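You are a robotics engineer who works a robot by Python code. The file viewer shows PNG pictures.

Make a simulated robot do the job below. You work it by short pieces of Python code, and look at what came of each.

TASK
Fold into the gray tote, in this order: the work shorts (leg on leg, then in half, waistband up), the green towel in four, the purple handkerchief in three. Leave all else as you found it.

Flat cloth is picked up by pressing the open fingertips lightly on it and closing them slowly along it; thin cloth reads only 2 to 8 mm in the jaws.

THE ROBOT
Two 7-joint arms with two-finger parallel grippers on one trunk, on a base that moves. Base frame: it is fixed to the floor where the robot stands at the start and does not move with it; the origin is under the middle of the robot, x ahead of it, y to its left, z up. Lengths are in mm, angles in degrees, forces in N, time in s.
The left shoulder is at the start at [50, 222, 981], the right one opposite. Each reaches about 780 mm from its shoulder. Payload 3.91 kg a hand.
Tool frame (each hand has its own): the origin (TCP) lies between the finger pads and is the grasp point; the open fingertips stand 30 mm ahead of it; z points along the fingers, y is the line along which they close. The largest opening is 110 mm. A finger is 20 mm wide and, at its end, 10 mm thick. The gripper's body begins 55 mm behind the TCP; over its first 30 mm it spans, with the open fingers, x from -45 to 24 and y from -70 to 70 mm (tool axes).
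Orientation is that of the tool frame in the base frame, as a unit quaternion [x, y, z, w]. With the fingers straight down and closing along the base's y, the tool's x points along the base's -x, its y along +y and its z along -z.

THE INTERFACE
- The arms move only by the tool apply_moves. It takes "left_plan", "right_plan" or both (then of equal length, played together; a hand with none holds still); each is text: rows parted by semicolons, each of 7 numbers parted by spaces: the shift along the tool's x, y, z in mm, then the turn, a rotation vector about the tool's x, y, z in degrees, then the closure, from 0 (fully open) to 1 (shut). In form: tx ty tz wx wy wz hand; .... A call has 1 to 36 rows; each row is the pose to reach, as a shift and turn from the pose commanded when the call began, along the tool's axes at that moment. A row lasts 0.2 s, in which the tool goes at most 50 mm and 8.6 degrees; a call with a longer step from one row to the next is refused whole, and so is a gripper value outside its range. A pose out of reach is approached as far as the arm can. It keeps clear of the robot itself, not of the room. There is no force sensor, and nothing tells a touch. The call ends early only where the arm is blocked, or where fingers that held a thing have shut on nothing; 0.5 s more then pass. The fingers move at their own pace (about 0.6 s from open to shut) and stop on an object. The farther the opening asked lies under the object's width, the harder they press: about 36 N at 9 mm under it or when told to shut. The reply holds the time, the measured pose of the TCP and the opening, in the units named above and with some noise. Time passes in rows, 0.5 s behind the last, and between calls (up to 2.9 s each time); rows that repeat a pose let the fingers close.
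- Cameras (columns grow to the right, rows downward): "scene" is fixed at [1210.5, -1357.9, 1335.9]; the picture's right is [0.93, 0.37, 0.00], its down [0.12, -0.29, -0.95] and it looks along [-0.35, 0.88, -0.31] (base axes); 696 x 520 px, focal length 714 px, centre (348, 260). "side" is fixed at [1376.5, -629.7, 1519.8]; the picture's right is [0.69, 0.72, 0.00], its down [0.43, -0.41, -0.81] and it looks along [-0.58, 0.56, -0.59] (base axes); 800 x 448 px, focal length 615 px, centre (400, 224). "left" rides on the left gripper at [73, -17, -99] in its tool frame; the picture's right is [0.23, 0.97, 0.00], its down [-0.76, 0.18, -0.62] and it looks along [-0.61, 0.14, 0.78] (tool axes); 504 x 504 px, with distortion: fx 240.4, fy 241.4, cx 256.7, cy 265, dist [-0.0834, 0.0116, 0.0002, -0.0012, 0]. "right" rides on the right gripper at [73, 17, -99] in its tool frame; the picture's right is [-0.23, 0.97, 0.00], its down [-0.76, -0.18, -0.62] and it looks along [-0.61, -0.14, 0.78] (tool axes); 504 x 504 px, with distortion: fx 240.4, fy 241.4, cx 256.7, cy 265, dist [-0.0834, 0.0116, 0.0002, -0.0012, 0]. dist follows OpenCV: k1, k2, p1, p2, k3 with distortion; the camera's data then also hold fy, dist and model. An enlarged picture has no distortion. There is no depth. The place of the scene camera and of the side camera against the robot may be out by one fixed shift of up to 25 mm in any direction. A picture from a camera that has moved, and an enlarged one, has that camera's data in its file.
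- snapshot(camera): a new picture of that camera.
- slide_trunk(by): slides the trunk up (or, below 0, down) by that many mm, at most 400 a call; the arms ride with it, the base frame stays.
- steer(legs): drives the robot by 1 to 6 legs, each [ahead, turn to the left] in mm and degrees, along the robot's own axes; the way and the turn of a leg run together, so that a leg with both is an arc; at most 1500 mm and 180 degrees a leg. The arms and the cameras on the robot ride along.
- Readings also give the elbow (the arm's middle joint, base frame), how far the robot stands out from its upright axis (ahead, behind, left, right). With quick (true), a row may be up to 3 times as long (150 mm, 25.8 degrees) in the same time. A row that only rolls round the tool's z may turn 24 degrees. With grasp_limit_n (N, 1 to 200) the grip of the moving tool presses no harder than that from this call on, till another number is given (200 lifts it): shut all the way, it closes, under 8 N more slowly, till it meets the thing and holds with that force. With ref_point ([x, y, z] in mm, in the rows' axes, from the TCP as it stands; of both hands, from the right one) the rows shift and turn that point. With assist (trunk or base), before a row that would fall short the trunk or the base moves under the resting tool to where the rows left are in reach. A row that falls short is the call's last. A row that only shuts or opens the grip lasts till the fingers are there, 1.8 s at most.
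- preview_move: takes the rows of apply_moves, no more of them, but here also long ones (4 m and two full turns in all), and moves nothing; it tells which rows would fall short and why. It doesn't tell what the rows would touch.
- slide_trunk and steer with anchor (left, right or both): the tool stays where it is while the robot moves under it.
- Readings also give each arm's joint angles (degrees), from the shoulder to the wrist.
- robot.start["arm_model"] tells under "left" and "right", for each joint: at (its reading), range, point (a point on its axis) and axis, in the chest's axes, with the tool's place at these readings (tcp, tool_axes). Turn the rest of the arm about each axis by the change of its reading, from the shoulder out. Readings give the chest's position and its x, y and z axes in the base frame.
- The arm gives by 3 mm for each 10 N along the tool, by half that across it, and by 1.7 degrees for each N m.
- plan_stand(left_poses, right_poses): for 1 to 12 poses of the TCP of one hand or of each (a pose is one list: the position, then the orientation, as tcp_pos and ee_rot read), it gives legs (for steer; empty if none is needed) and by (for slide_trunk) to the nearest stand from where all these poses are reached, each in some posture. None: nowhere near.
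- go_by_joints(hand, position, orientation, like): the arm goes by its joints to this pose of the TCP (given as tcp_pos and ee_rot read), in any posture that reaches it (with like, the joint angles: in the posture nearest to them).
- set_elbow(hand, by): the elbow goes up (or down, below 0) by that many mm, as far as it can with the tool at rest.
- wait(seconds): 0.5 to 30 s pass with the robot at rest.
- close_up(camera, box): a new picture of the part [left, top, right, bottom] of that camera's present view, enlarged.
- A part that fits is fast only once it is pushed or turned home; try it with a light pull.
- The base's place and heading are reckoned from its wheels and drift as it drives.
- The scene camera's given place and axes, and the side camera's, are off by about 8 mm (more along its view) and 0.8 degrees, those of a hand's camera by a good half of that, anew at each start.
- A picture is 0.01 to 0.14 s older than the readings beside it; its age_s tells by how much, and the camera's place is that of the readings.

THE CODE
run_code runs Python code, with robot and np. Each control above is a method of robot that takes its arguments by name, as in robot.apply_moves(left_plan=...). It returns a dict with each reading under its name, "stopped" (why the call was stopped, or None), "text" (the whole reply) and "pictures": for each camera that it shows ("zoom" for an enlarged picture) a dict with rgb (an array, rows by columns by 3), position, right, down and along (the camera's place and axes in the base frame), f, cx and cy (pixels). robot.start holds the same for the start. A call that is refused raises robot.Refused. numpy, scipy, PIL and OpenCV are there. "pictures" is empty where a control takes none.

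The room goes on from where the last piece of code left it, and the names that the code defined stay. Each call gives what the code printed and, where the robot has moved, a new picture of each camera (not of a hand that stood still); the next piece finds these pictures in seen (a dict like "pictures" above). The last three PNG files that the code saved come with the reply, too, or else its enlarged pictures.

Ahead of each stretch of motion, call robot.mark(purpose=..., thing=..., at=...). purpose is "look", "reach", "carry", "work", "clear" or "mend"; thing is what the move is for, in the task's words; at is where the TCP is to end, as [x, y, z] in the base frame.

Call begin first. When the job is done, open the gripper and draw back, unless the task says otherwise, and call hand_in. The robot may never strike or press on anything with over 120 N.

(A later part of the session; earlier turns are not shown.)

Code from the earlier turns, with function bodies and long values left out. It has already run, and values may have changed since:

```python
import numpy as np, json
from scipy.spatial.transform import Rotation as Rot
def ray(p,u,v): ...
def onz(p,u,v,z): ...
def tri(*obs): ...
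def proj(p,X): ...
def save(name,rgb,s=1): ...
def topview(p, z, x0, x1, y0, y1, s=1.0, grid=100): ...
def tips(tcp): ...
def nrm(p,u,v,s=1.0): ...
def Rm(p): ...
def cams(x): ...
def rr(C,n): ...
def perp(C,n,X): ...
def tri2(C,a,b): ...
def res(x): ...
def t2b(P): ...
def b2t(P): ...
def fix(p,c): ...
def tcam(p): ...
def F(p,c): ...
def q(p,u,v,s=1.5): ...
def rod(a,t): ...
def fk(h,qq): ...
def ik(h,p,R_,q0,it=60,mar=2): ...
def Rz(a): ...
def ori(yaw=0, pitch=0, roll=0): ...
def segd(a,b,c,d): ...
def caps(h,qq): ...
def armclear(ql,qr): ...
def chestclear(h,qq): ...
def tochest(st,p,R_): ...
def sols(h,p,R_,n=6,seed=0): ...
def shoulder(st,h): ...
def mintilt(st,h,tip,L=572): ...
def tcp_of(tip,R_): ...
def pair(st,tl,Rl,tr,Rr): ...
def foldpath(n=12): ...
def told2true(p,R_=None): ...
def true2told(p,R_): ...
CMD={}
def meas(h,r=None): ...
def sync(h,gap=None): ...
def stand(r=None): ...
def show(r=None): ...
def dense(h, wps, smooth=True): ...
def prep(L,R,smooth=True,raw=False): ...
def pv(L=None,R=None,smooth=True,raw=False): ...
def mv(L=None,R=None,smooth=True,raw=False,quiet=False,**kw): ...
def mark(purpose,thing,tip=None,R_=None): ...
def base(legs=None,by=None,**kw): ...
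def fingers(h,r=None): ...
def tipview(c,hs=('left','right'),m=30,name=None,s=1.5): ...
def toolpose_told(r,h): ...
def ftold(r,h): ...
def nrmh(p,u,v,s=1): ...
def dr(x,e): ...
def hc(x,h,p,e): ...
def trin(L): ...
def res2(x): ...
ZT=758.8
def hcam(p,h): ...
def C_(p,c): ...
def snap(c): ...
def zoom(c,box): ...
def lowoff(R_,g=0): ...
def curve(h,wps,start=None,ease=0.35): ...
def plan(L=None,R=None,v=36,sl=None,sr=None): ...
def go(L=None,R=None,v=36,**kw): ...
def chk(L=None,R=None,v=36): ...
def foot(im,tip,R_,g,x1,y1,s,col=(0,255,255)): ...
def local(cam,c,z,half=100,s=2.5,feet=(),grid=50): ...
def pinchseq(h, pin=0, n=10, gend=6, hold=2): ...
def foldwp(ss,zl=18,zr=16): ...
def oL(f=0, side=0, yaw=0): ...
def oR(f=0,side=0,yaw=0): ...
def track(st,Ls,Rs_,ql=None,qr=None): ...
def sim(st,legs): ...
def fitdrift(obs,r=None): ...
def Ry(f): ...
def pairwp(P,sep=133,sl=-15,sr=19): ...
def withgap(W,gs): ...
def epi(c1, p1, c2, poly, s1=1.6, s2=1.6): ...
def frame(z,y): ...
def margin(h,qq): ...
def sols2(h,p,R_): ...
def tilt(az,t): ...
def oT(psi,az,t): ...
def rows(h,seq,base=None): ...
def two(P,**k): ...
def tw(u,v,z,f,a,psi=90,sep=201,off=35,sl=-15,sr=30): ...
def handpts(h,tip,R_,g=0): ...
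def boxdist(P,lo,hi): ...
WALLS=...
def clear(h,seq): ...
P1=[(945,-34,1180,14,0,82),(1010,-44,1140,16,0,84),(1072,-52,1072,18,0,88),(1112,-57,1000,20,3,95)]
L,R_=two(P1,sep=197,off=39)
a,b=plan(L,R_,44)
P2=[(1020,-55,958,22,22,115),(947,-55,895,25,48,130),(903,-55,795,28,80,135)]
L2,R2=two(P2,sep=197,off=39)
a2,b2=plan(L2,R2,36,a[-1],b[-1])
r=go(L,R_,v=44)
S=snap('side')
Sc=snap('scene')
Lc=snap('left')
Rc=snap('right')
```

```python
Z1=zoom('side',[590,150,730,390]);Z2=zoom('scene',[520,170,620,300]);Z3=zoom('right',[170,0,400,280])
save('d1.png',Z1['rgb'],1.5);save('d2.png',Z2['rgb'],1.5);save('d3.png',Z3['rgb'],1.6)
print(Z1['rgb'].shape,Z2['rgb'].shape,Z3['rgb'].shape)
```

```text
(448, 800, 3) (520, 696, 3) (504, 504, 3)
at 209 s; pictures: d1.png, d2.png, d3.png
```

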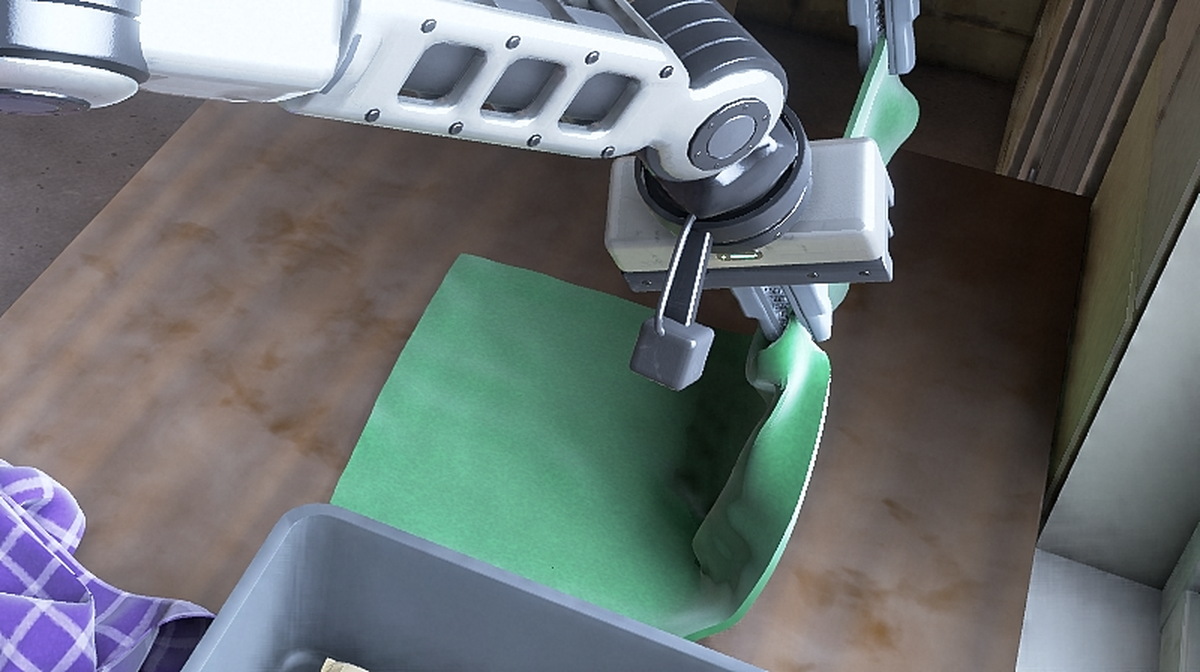

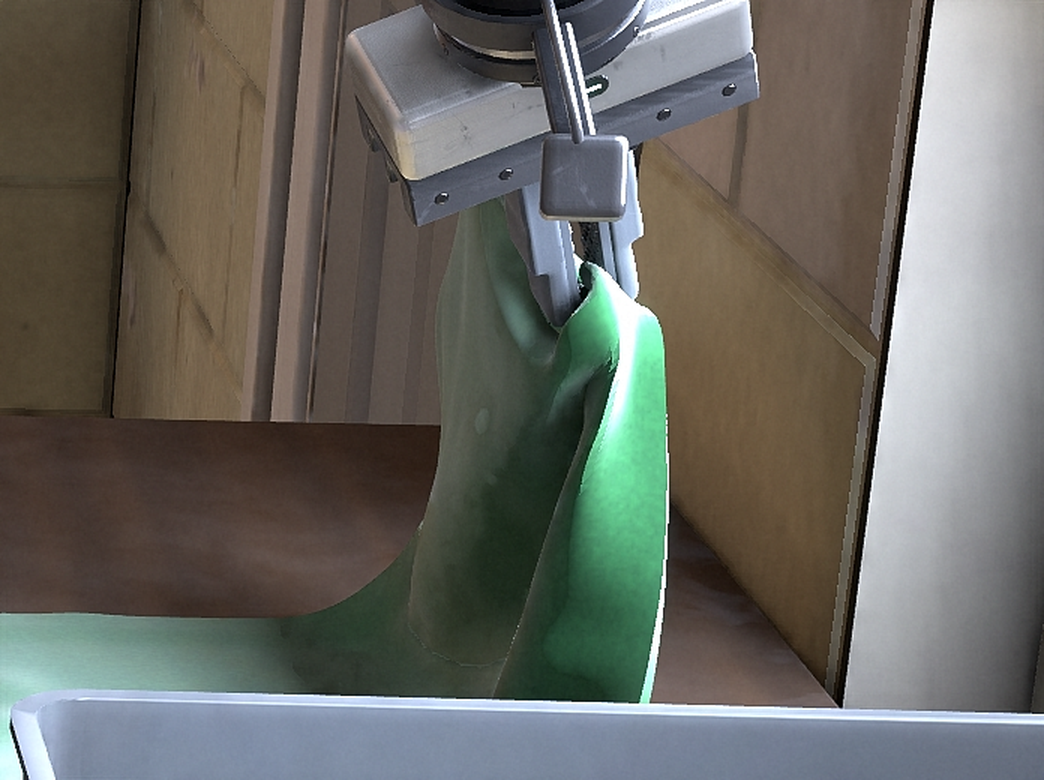

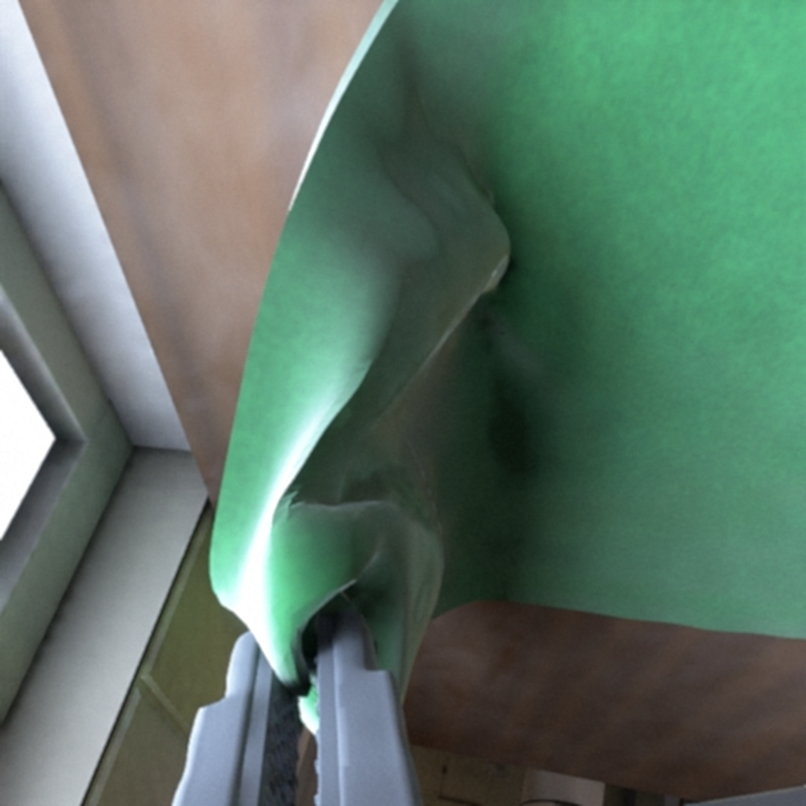

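```python
Lw=[([1040,-50,948],Ry(26)@oL(0,-12),0),([968,-44,882],Ry(34)@oL(0,-8),0),([925,-41,808],Ry(40)@oL(0,-5),0)]
Rw=[([1056,-251,915],Ry(22)@oT(112,90,25),0),([992,-250,860],Ry(24)@oT(126,90,20),0),([952,-250,805],Ry(26)@oT(133,90,16),0)]
r=chk(Lw,Rw,v=30);print(r['text'][:500])
a,b=plan(Lw,Rw,30);print(len(a),clear('left',a),clear('right',b))
print([round(np.linalg.norm(x[0]-y[0])) for x,y in zip(a,b)])
print(clear('right',[([935,-280,785],Ry(26)@oT(133,90,14),0)]),clear('right',[([935,-280,785],Ry(26)@oT(133,90,14),40)]))
```

```text
left max step [33.6  2.9] rows 10
right max step [30.5  5.5] rows 10
every row is in reach
every row is in reach
10 (np.float64(132.5), np.float64(800.9)) (np.float64(32.0), np.float64(798.9))
[201, 202, 204, 206, 208, 209, 210, 210, 211, 211]
(np.float64(9.4), np.float64(778.9)) (np.float64(9.4), np.float64(769.5))
at 209 s; pictures: scene, side
```

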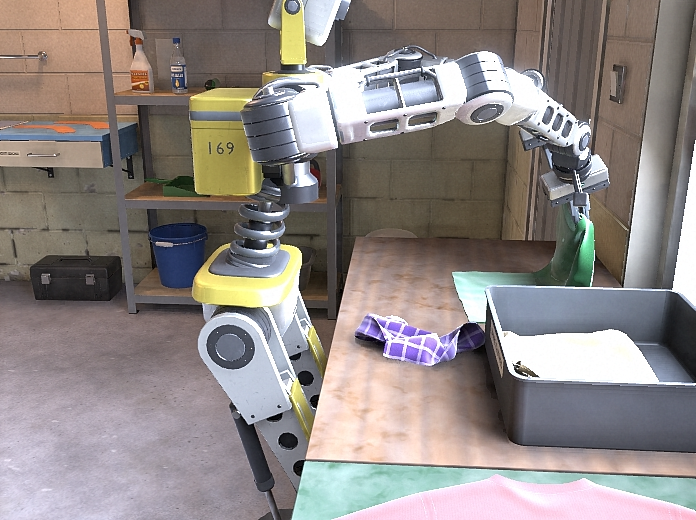

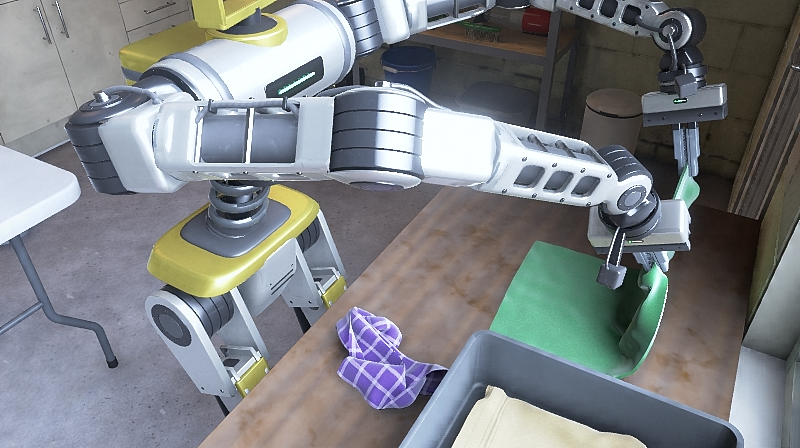

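```python
mark('work','green towel',Lw[-1][0],Lw[-1][1])
r=go(Lw,Rw,v=30)
S=snap('side')
save('b_top.png',topview(S,ZT+10,820,1200,-380,50,2,50))
save('b_side.png',zoom('side',[450,170,700,400])['rgb'],1.4)
save('b_scene.png',zoom('scene',[420,200,620,350])['rgb'],1.3)
```

```text
t 213.2 stopped None stand (np.float64(530.3), np.float64(-401.5), np.float64(-0.0), 199.9)
  left tip [925.9 -41.3 808.9] dev [ 0.9 -0.3  0.9] ang 0.2 gap 3.4 q [-28, 48, 9, 120, -141, 49, -73] elbow [504.  43. 996.]
  right tip [ 949.3 -244.8  807. ] dev [-2.7  5.2  2. ] ang 1.4 gap 7.2 q [88, -12, -124, 85, -127, 47, 165] elbow [ 867. -548. 1158.]
at 213 s; pictures: scene, right, left, side, b_top.png, b_side.png, b_scene.png
```

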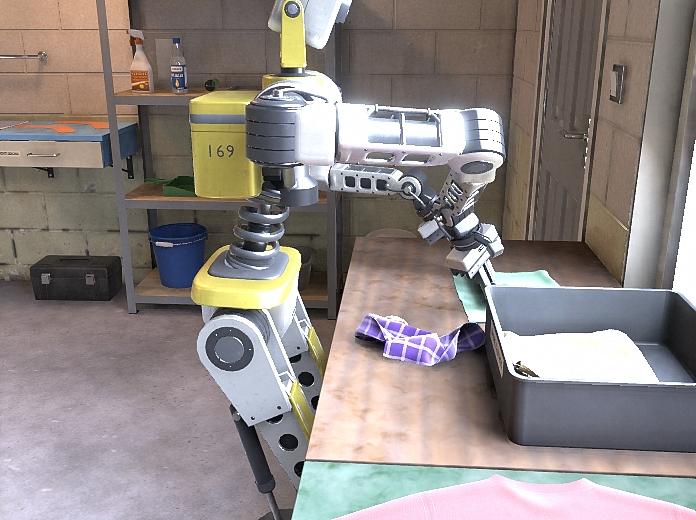

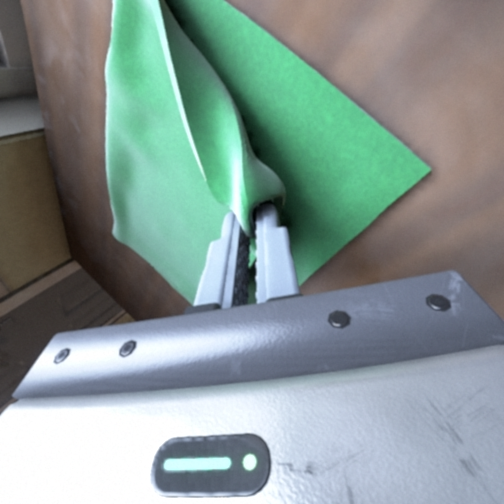

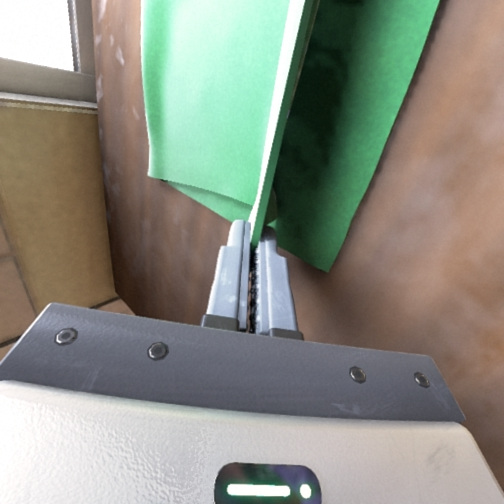

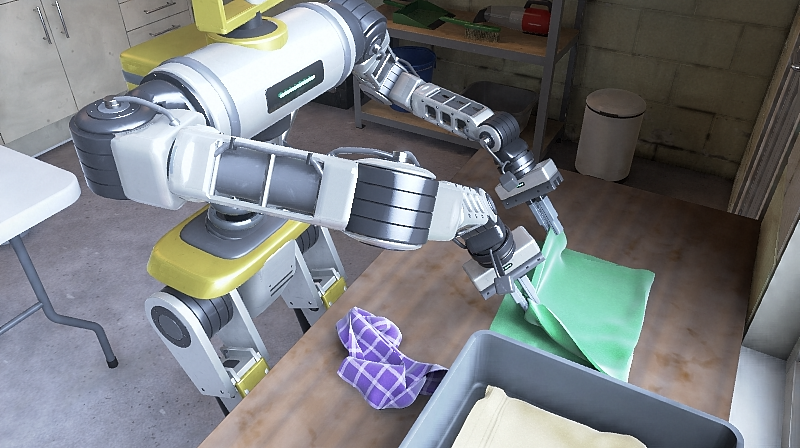

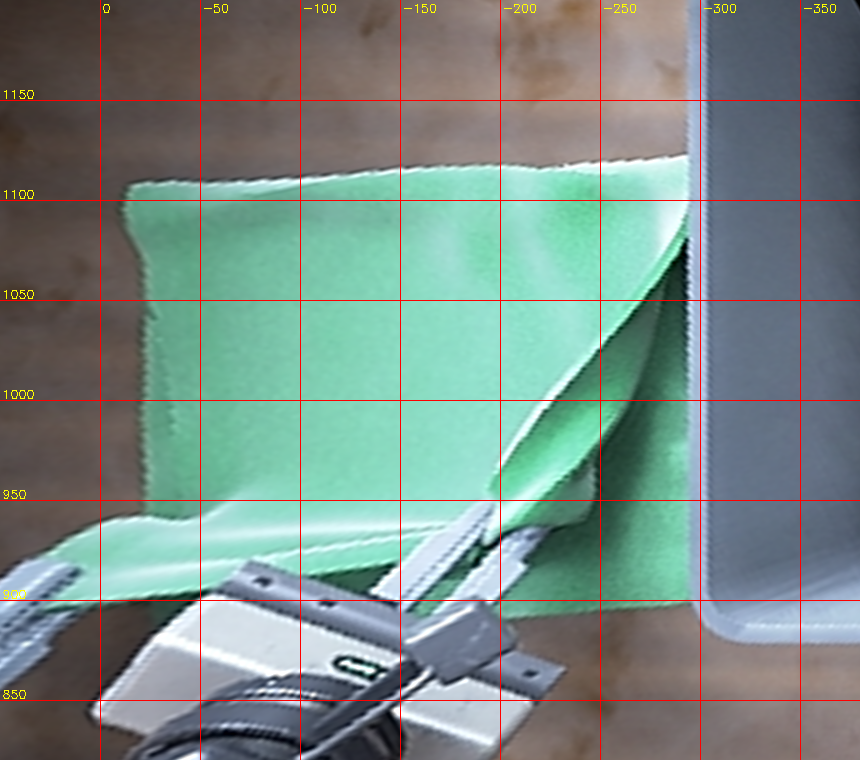

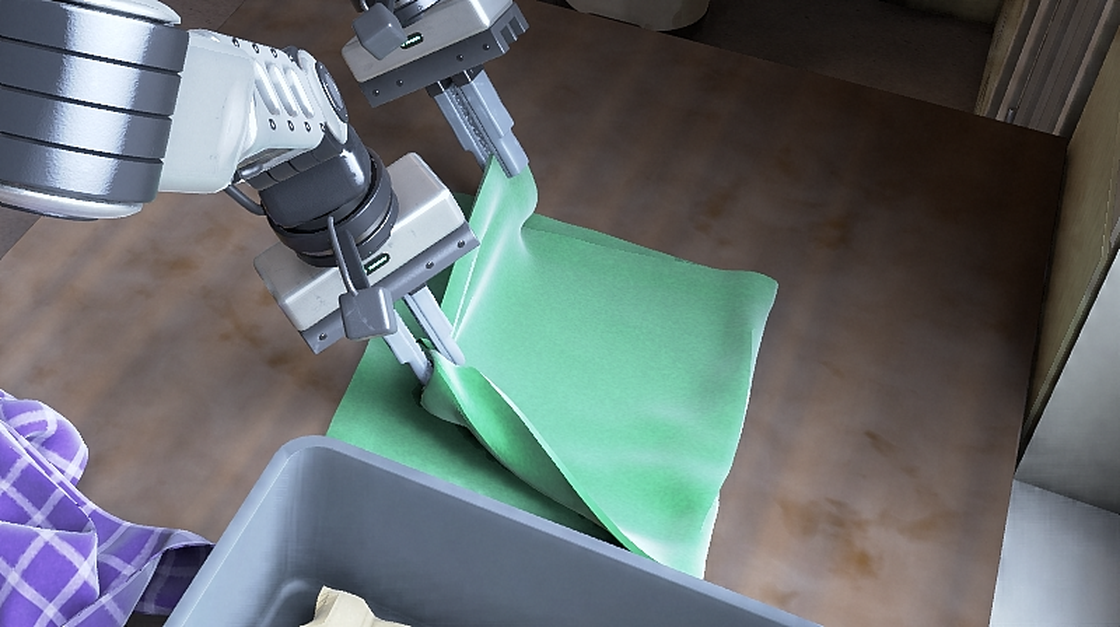

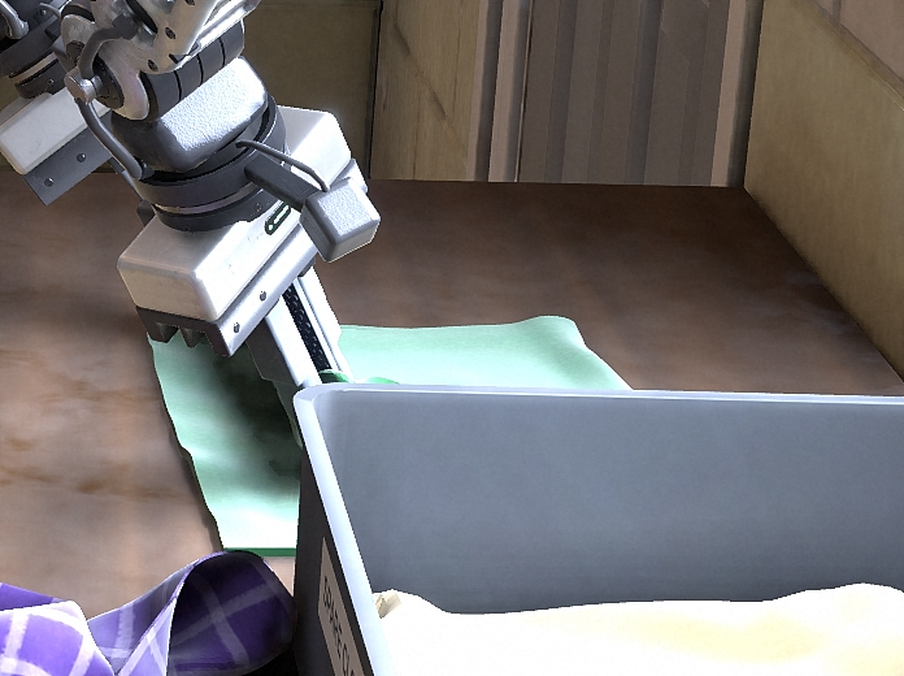

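```python
RL=Ry(42)@oL(0,-2);RR=Ry(24)@oT(128,90,14)
Lw=[([904,-40,778],RL,0)]
Rw=[([922,-249,790],RR,0)]
a,b=plan(Lw,Rw,14)
Rw2=[([920,-251,792],RR,22),([912,-258,812],RR,44),([905,-262,870],Ry(12)@oT(110,90,12),50)]
_,b2=plan(None,Rw2,22,None,b[-1])
A=a+[a[-1]]*len(b2);B=b+b2
r=pv(A,B,raw=True);print(r['text'][:300],clear('left',A),clear('right',B))
if 'short' not in r['text']:
    mark('work','green towel',Lw[-1][0],RL)
    mv(a,b,raw=True)
    mark('clear','green towel',Rw2[-1][0],Rw2[-1][1])
    mv(None,b2,raw=True)
    S=snap('side');Rc=snap('right')
    save('b_top.png',np.hstack([topview(S,ZT+10,820,1200,-380,50,1.6,50),topview(Rc,ZT+10,820,1200,-380,50,1.6,50)]))
    save('b_side.png',zoom('side',[450,220,700,400])['rgb'],1.4)
```

```text
left max step [14.7  1.4] rows 12
right max step [18.1  4.2] rows 12
every row is in reach
every row is in reach (np.float64(269.3), np.float64(771.0)) (np.float64(22.6), np.float64(782.2))
t 214.4 stopped None stand (np.float64(530.3), np.float64(-401.5), np.float64(-0.0), 201.7)
  left tip [904.4 -39.5 779. ] dev [0.4 0.5 1. ] ang 0.3 gap 3.4 q [-33, 41, 8, 119, -151, 43, -73] elbow [475.  17. 984.]
  right tip [ 920.  -244.9  791.9] dev [-2.   4.1  1.9] ang 1.1 gap 7.2 q [79, -10, -119, 86, -132, 56, 167] elbow [ 862. -556. 1119.]
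t 216.6 stopped None stand (np.float64(530.3), np.float64(-401.5), np.float64(-0.0), 200.4)
  left tip [904.5 -39.7 778.7] dev [0.5 0.3 0.7] ang 0.4 gap 3.4 q [-33, 41, 8, 119, -151, 44, -73] elbow [476.  18. 983.]
  right tip [ 904.1 -261.1  870.6] dev [-0.9  0.9  0.6] ang 0.3 gap 51.1 q [76, -2, -95, 92, -118, 75, 166] elbow [ 867. -595. 1107.]
at 217 s; pictures: scene, right, left, side, b_top.png, b_side.png
```

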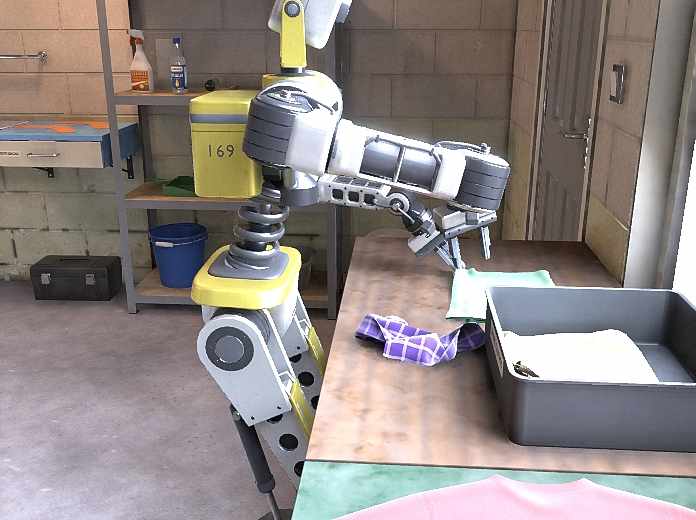

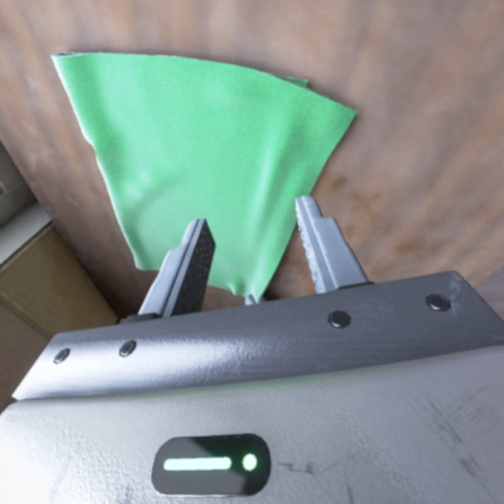

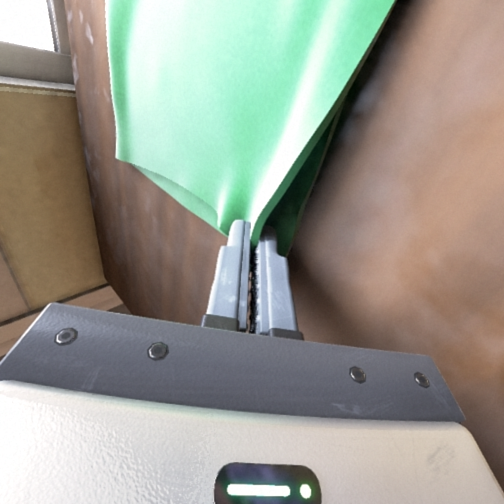

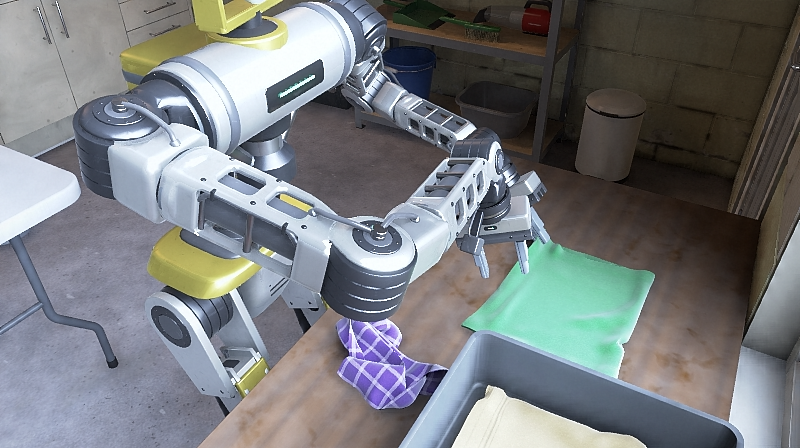

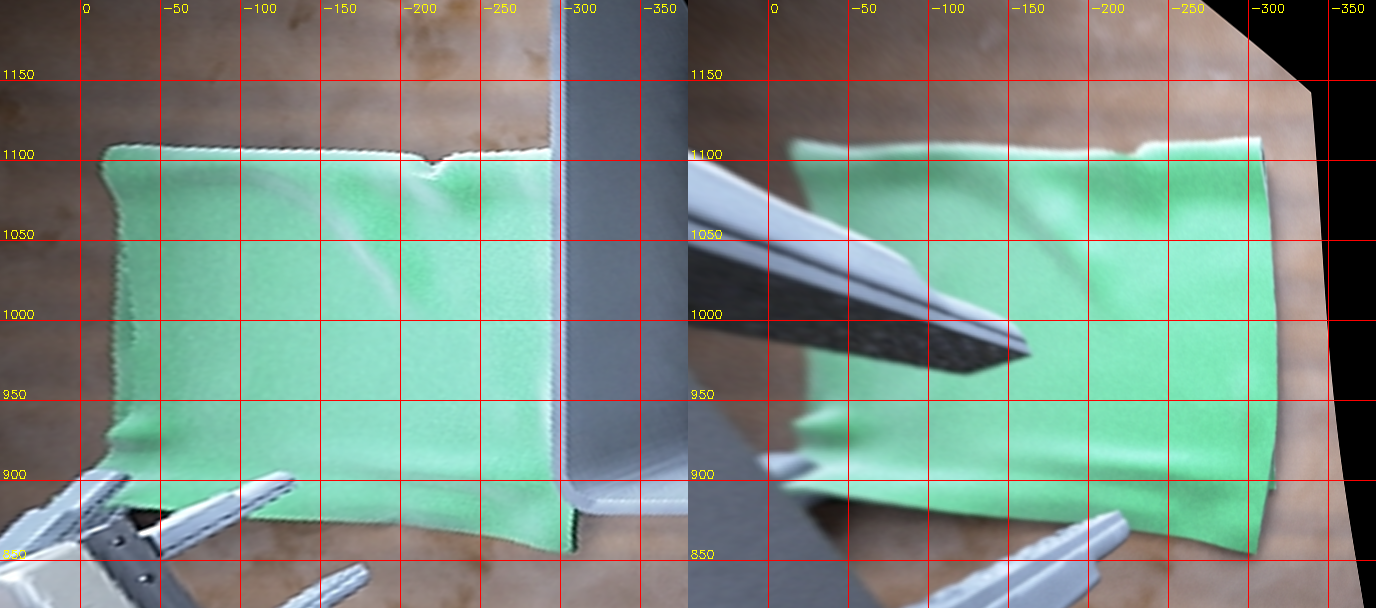

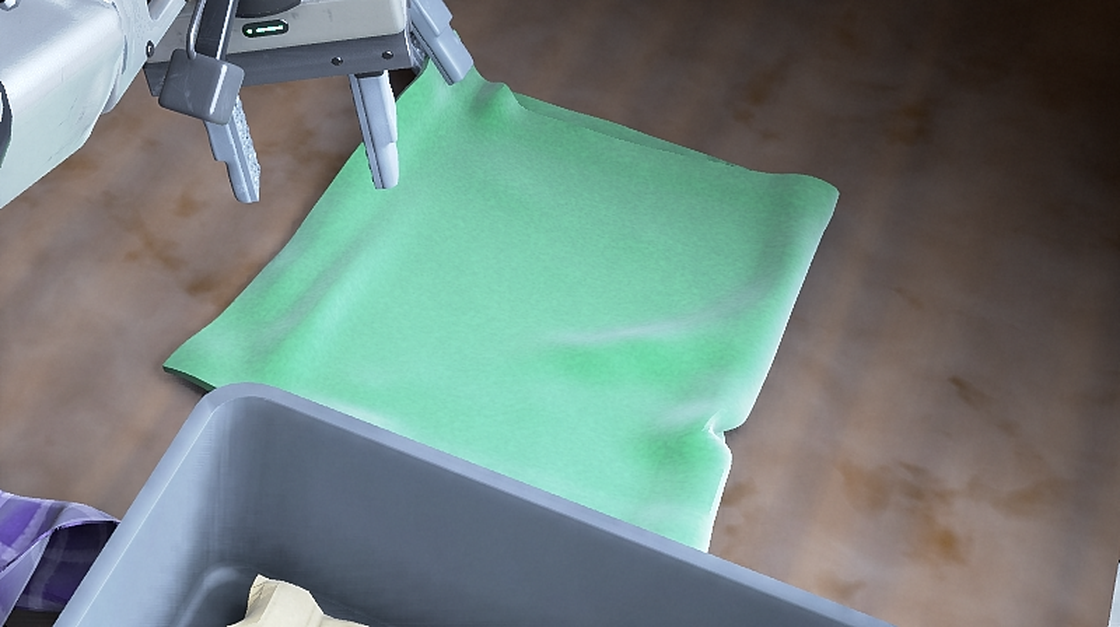

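```python
Zs=zoom('side',[440,295,520,345]);Zr=zoom('right',[270,50,390,170])
save('e1.png',Zs['rgb'],1);save('e2.png',Zr['rgb'],1.5)
save('e3.png',local(Rc,(890,-280),ZT+5,80,4,grid=20))
```

```text
at 217 s; pictures: e1.png, e2.png, e3.png
```

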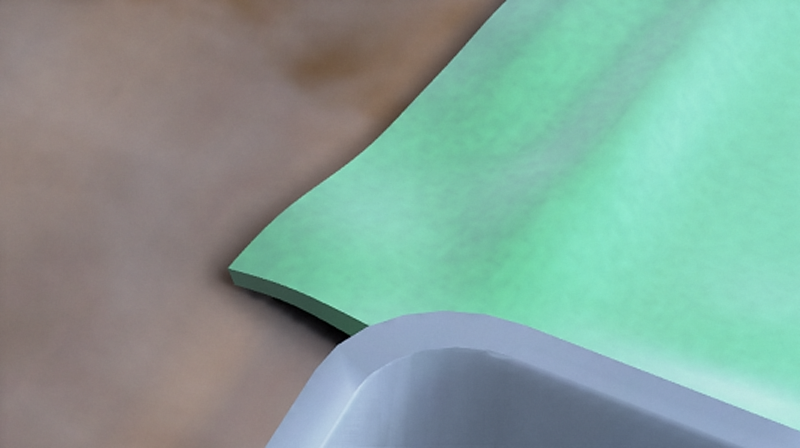

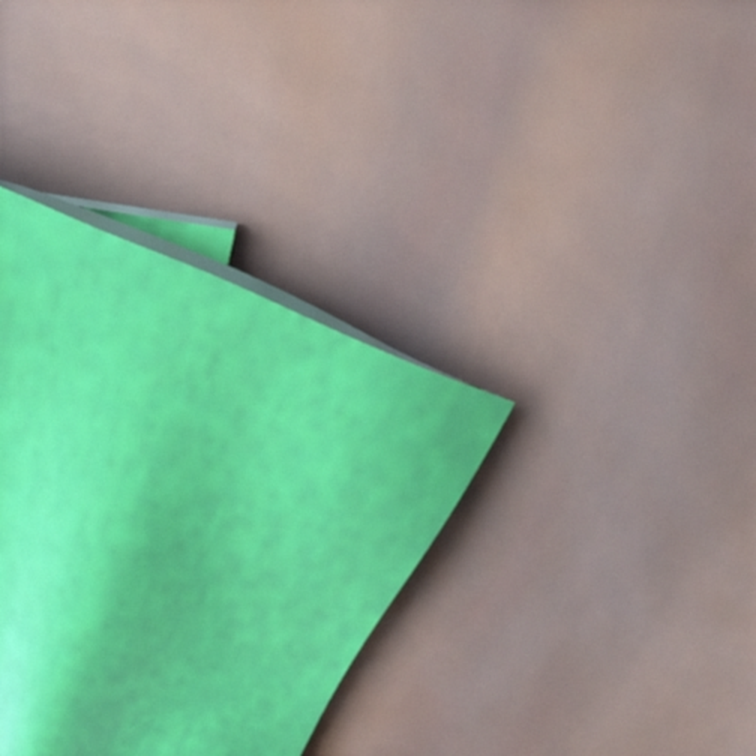

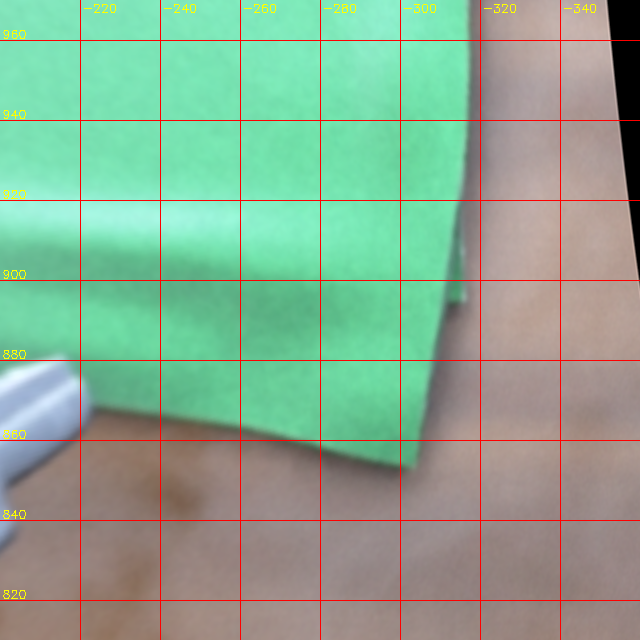

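```python
RP=Rz(-10)@Ry(4)@ori(90,0)
print(RP[:,1])
Rw=[([872,-279,800],RP,36),([866,-281.4,ZT-0.5],RP,34)]
r=chk(None,Rw,v=24);print(r['text'][:300])
_,b=plan(None,Rw,24);print(clear('right',b))
if 'short' not in r['text']:
    mark('mend','green towel',Rw[-1][0],RP)
    go(None,Rw,v=24)
    Rc=snap('right');save('e2.png',zoom('right',[150,120,380,330])['rgb'],1.5)
    save('e1.png',zoom('side',[430,280,530,350])['rgb'],1)
```

```text
[-0.98240881  0.17322518 -0.06975647]
right max step [19.2  4.5] rows 11
every row is in reach
every row is in reach
(np.float64(69.0), np.float64(756.4))
t 219.4 stopped None stand (np.float64(530.2), np.float64(-401.6), np.float64(-0.0), 200.2)
  left tip [904.3 -39.8 778.8] dev [0.3 0.2 0.8] ang 0.4 gap 3.4 q [-33, 41, 8, 119, -151, 44, -73] elbow [477.  18. 983.]
  right tip [ 866.  -279.3  762.7] dev [0.  2.1 4.4] ang 0.7 gap 34.3 q [36, -11, -70, 77, -154, 98, 173] elbow [ 755. -548.  952.]
at 219 s; pictures: scene, right, side, e2.png, e1.png
```

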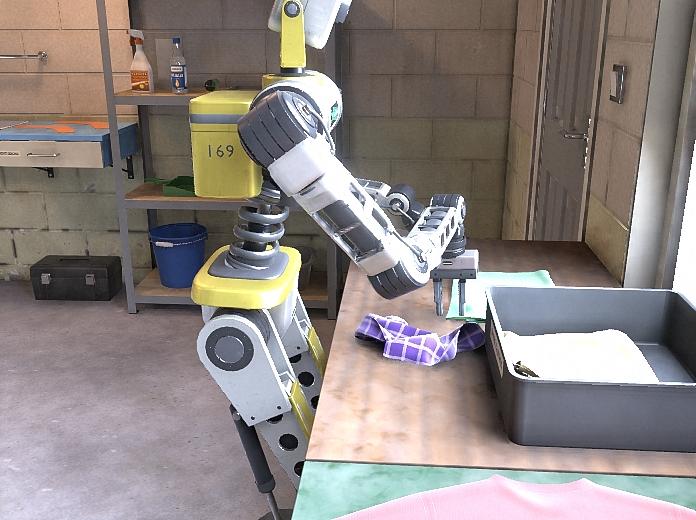

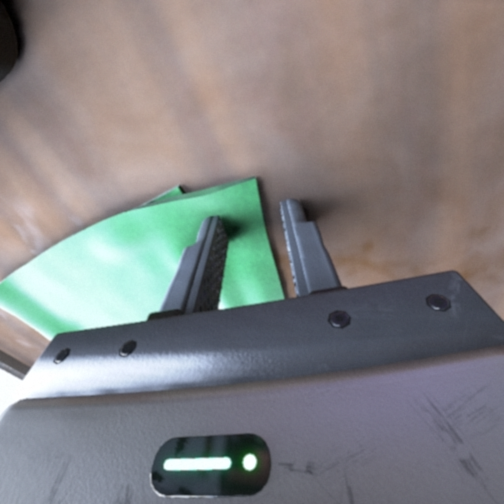

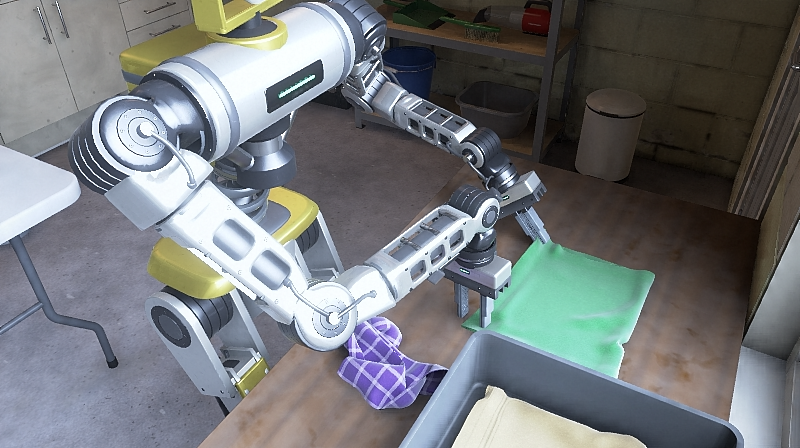

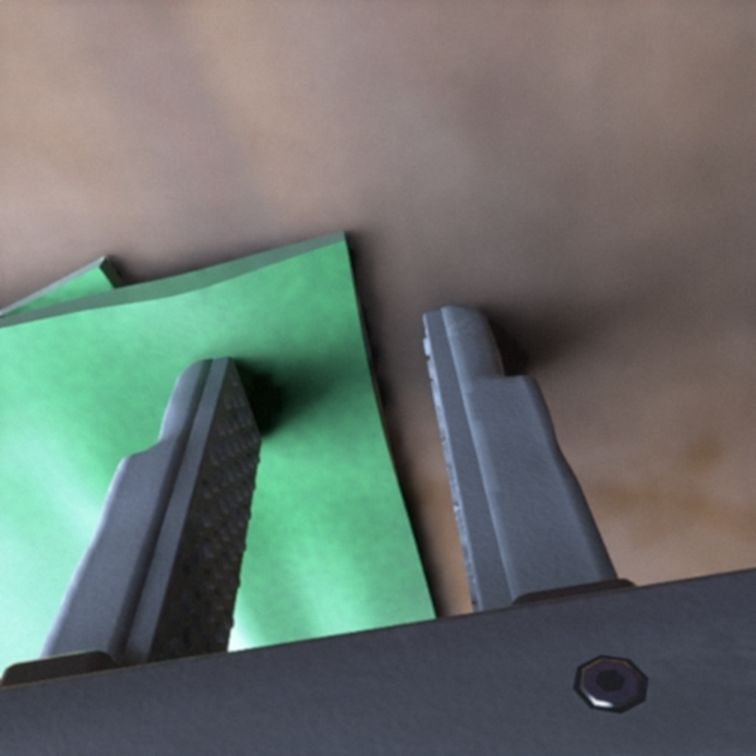

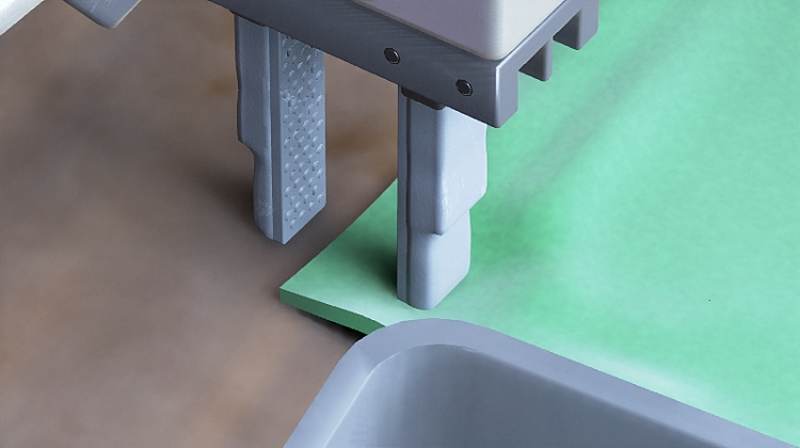

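```python
def pinchtilt(h,pin,n,gend,dtilt,hold=2,dz=0):
    # closes with one finger pinned while the hand leans by dtilt so that the moving finger stays down
    P,R0,g0=CMD[h];piv=P+pin*R0[:,1]*g0/2;out=[]
    for k,g in enumerate(np.linspace(g0,0,n+1)[1:]):
        t=min(1,(k+1)/(0.6*n))
        R1=R0@Rot.from_euler('x',-pin*dtilt*t,degrees=True).as_matrix()
        out.append([piv-pin*R1[:,1]*max(g,gend)/2+[0,0,dz*t],R1,g])
    return out+[out[-1]]*hold
sq=pinchtilt('right',-1,7,5,5)
for p,R1,g in sq: print((p+R1[:,1]*max(g,5)/2).round(1),(p-R1[:,1]*max(g,5)/2).round(1))
mark('mend','green towel',sq[-1][0],sq[-1][1])
r=mv(None,sq,raw=True)
save('e2.png',zoom('right',[150,120,380,330])['rgb'],1.5)
Lw=[([927,-41,832],Ry(36)@oL(0,-4),0),([987,-42,917],Ry(28)@oL(0,-6),0),([1060,-43,962],Ry(20)@oL(0,-8),0),([1116,-44,976],Ry(16)@oL(0,-8),0)]
Rw=[([905,-285,840],Rz(-8)@Ry(16)@oT(90,90,4),0),([977,-287,932],Rz(-5)@Ry(20)@oT(90,90,8),0),([1068,-289,975],Rz(-2)@Ry(20)@oT(90,90,10),0),([1135,-290,985],Ry(18)@oT(90,90,10),0)]
r=chk(Lw,Rw,v=36);print(r['text'][:400])
a,b=plan(Lw,Rw,36);print(len(a),clear('left',a),clear('right',b),[round(np.linalg.norm(x[0]-y[0])) for x,y in zip(a,b)])
```

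```text
[ 854.1 -279.3  756.8] [ 882.7 -284.3  759.5]
[ 858.9 -280.2  756.8] [ 882.7 -284.3  759.5]
[ 863.7 -281.   756.9] [ 882.7 -284.3  759.5]
[ 868.5 -281.8  757.3] [ 882.7 -284.3  759.5]
[ 873.3 -282.7  758. ] [ 882.7 -284.3  759.5]
[ 877.8 -283.5  758.7] [ 882.7 -284.3  759.5]
[ 877.8 -283.5  758.7] [ 882.7 -284.3  759.5]
[ 877.8 -283.5  758.7] [ 882.7 -284.3  759.5]
[ 877.8 -283.5  758.7] [ 882.7 -284.3  759.5]
t 226.1 stopped None stand (np.float64(530.3), np.float64(-401.5), np.float64(-0.0), 199.9)
  left tip [904.1 -39.9 779. ] dev [0.1 0.1 1. ] ang 0.3 gap 3.4 q [-33, 41, 8, 119, -151, 44, -73] elbow [476.  18. 983.]
  right tip [ 877.6 -280.4  763.2] dev [-2.7  3.5  4.1] ang 0.6 gap 5.0 q [36, -11, -71, 78, -158, 98, 172] elbow [ 754. -549.  951.]
left max step [34.8  3.1] rows 11
right max step [40.2  3.4] rows 11
every row is in reach
every row is in reach
11 (np.float64(105.2), np.float64(790.2)) (np.float64(66.5), np.float64(781.3)) [246, 245, 245, 245, 245, 246, 246, 246, 247, 247, 247]
at 226 s; pictures: scene, right, side, e2.png
```

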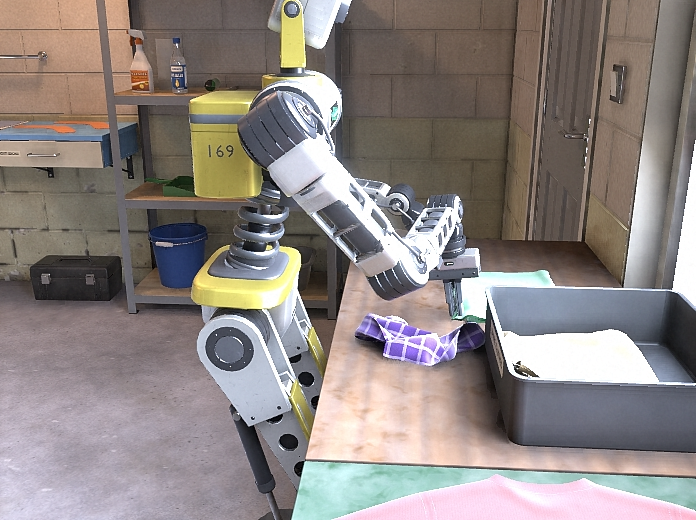

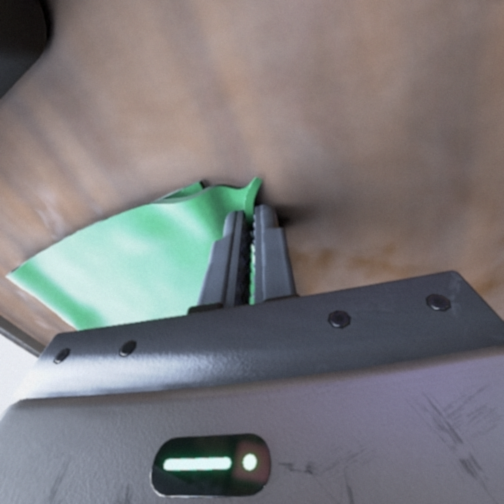

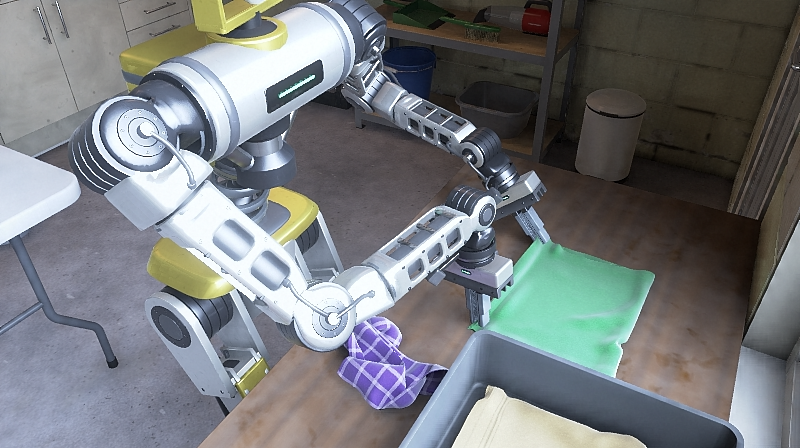

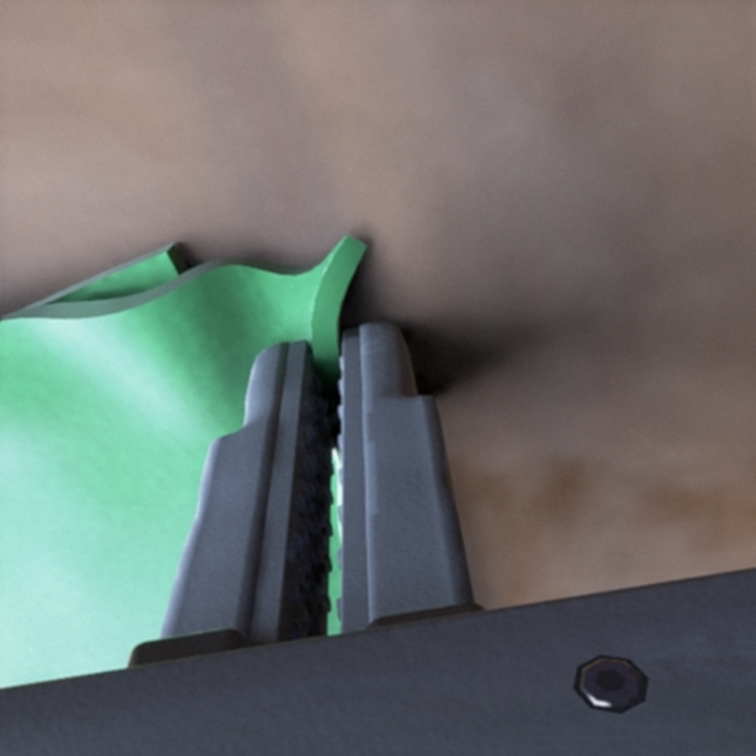

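```python
Rw=[([903,-284,840],Rz(-8)@Ry(16)@oT(90,90,4),0),([975,-287,936],Rz(-5)@Ry(20)@oT(90,90,8),0),([1068,-289,982],Rz(-2)@Ry(20)@oT(90,90,10),0),([1136,-290,994],Ry(18)@oT(90,90,10),0)]
mark('mend','green towel',Rw[-1][0],Rw[-1][1])
r=go(Lw,Rw,v=34)
Lc=snap('left');Rc=snap('right');S=snap('side')
save('c_l.png',np.hstack([topview(Lc,ZT+3,820,1200,-380,50,1.6,50),topview(S,ZT+3,820,1200,-380,50,1.6,50)]))
save('b_scene.png',zoom('scene',[420,160,640,330])['rgb'],1.3)
```

```text
t 229.0 stopped None stand (np.float64(530.3), np.float64(-401.5), np.float64(-0.0), 200.6)
  left tip [1116.3  -44.1  979.7] dev [ 0.3 -0.1  3.7] ang 0.4 gap 3.4 q [59, 40, -27, 69, -124, 99, -83] elbow [ 791.    2. 1076.]
  right tip [1134.2 -286.9  995.8] dev [-1.8  3.1  1.8] ang 0.6 gap 2.9 q [81, -18, -55, 34, -131, 82, 134] elbow [ 856. -518. 1150.]
at 231 s; pictures: scene, right, left, side, c_l.png, b_scene.png
```

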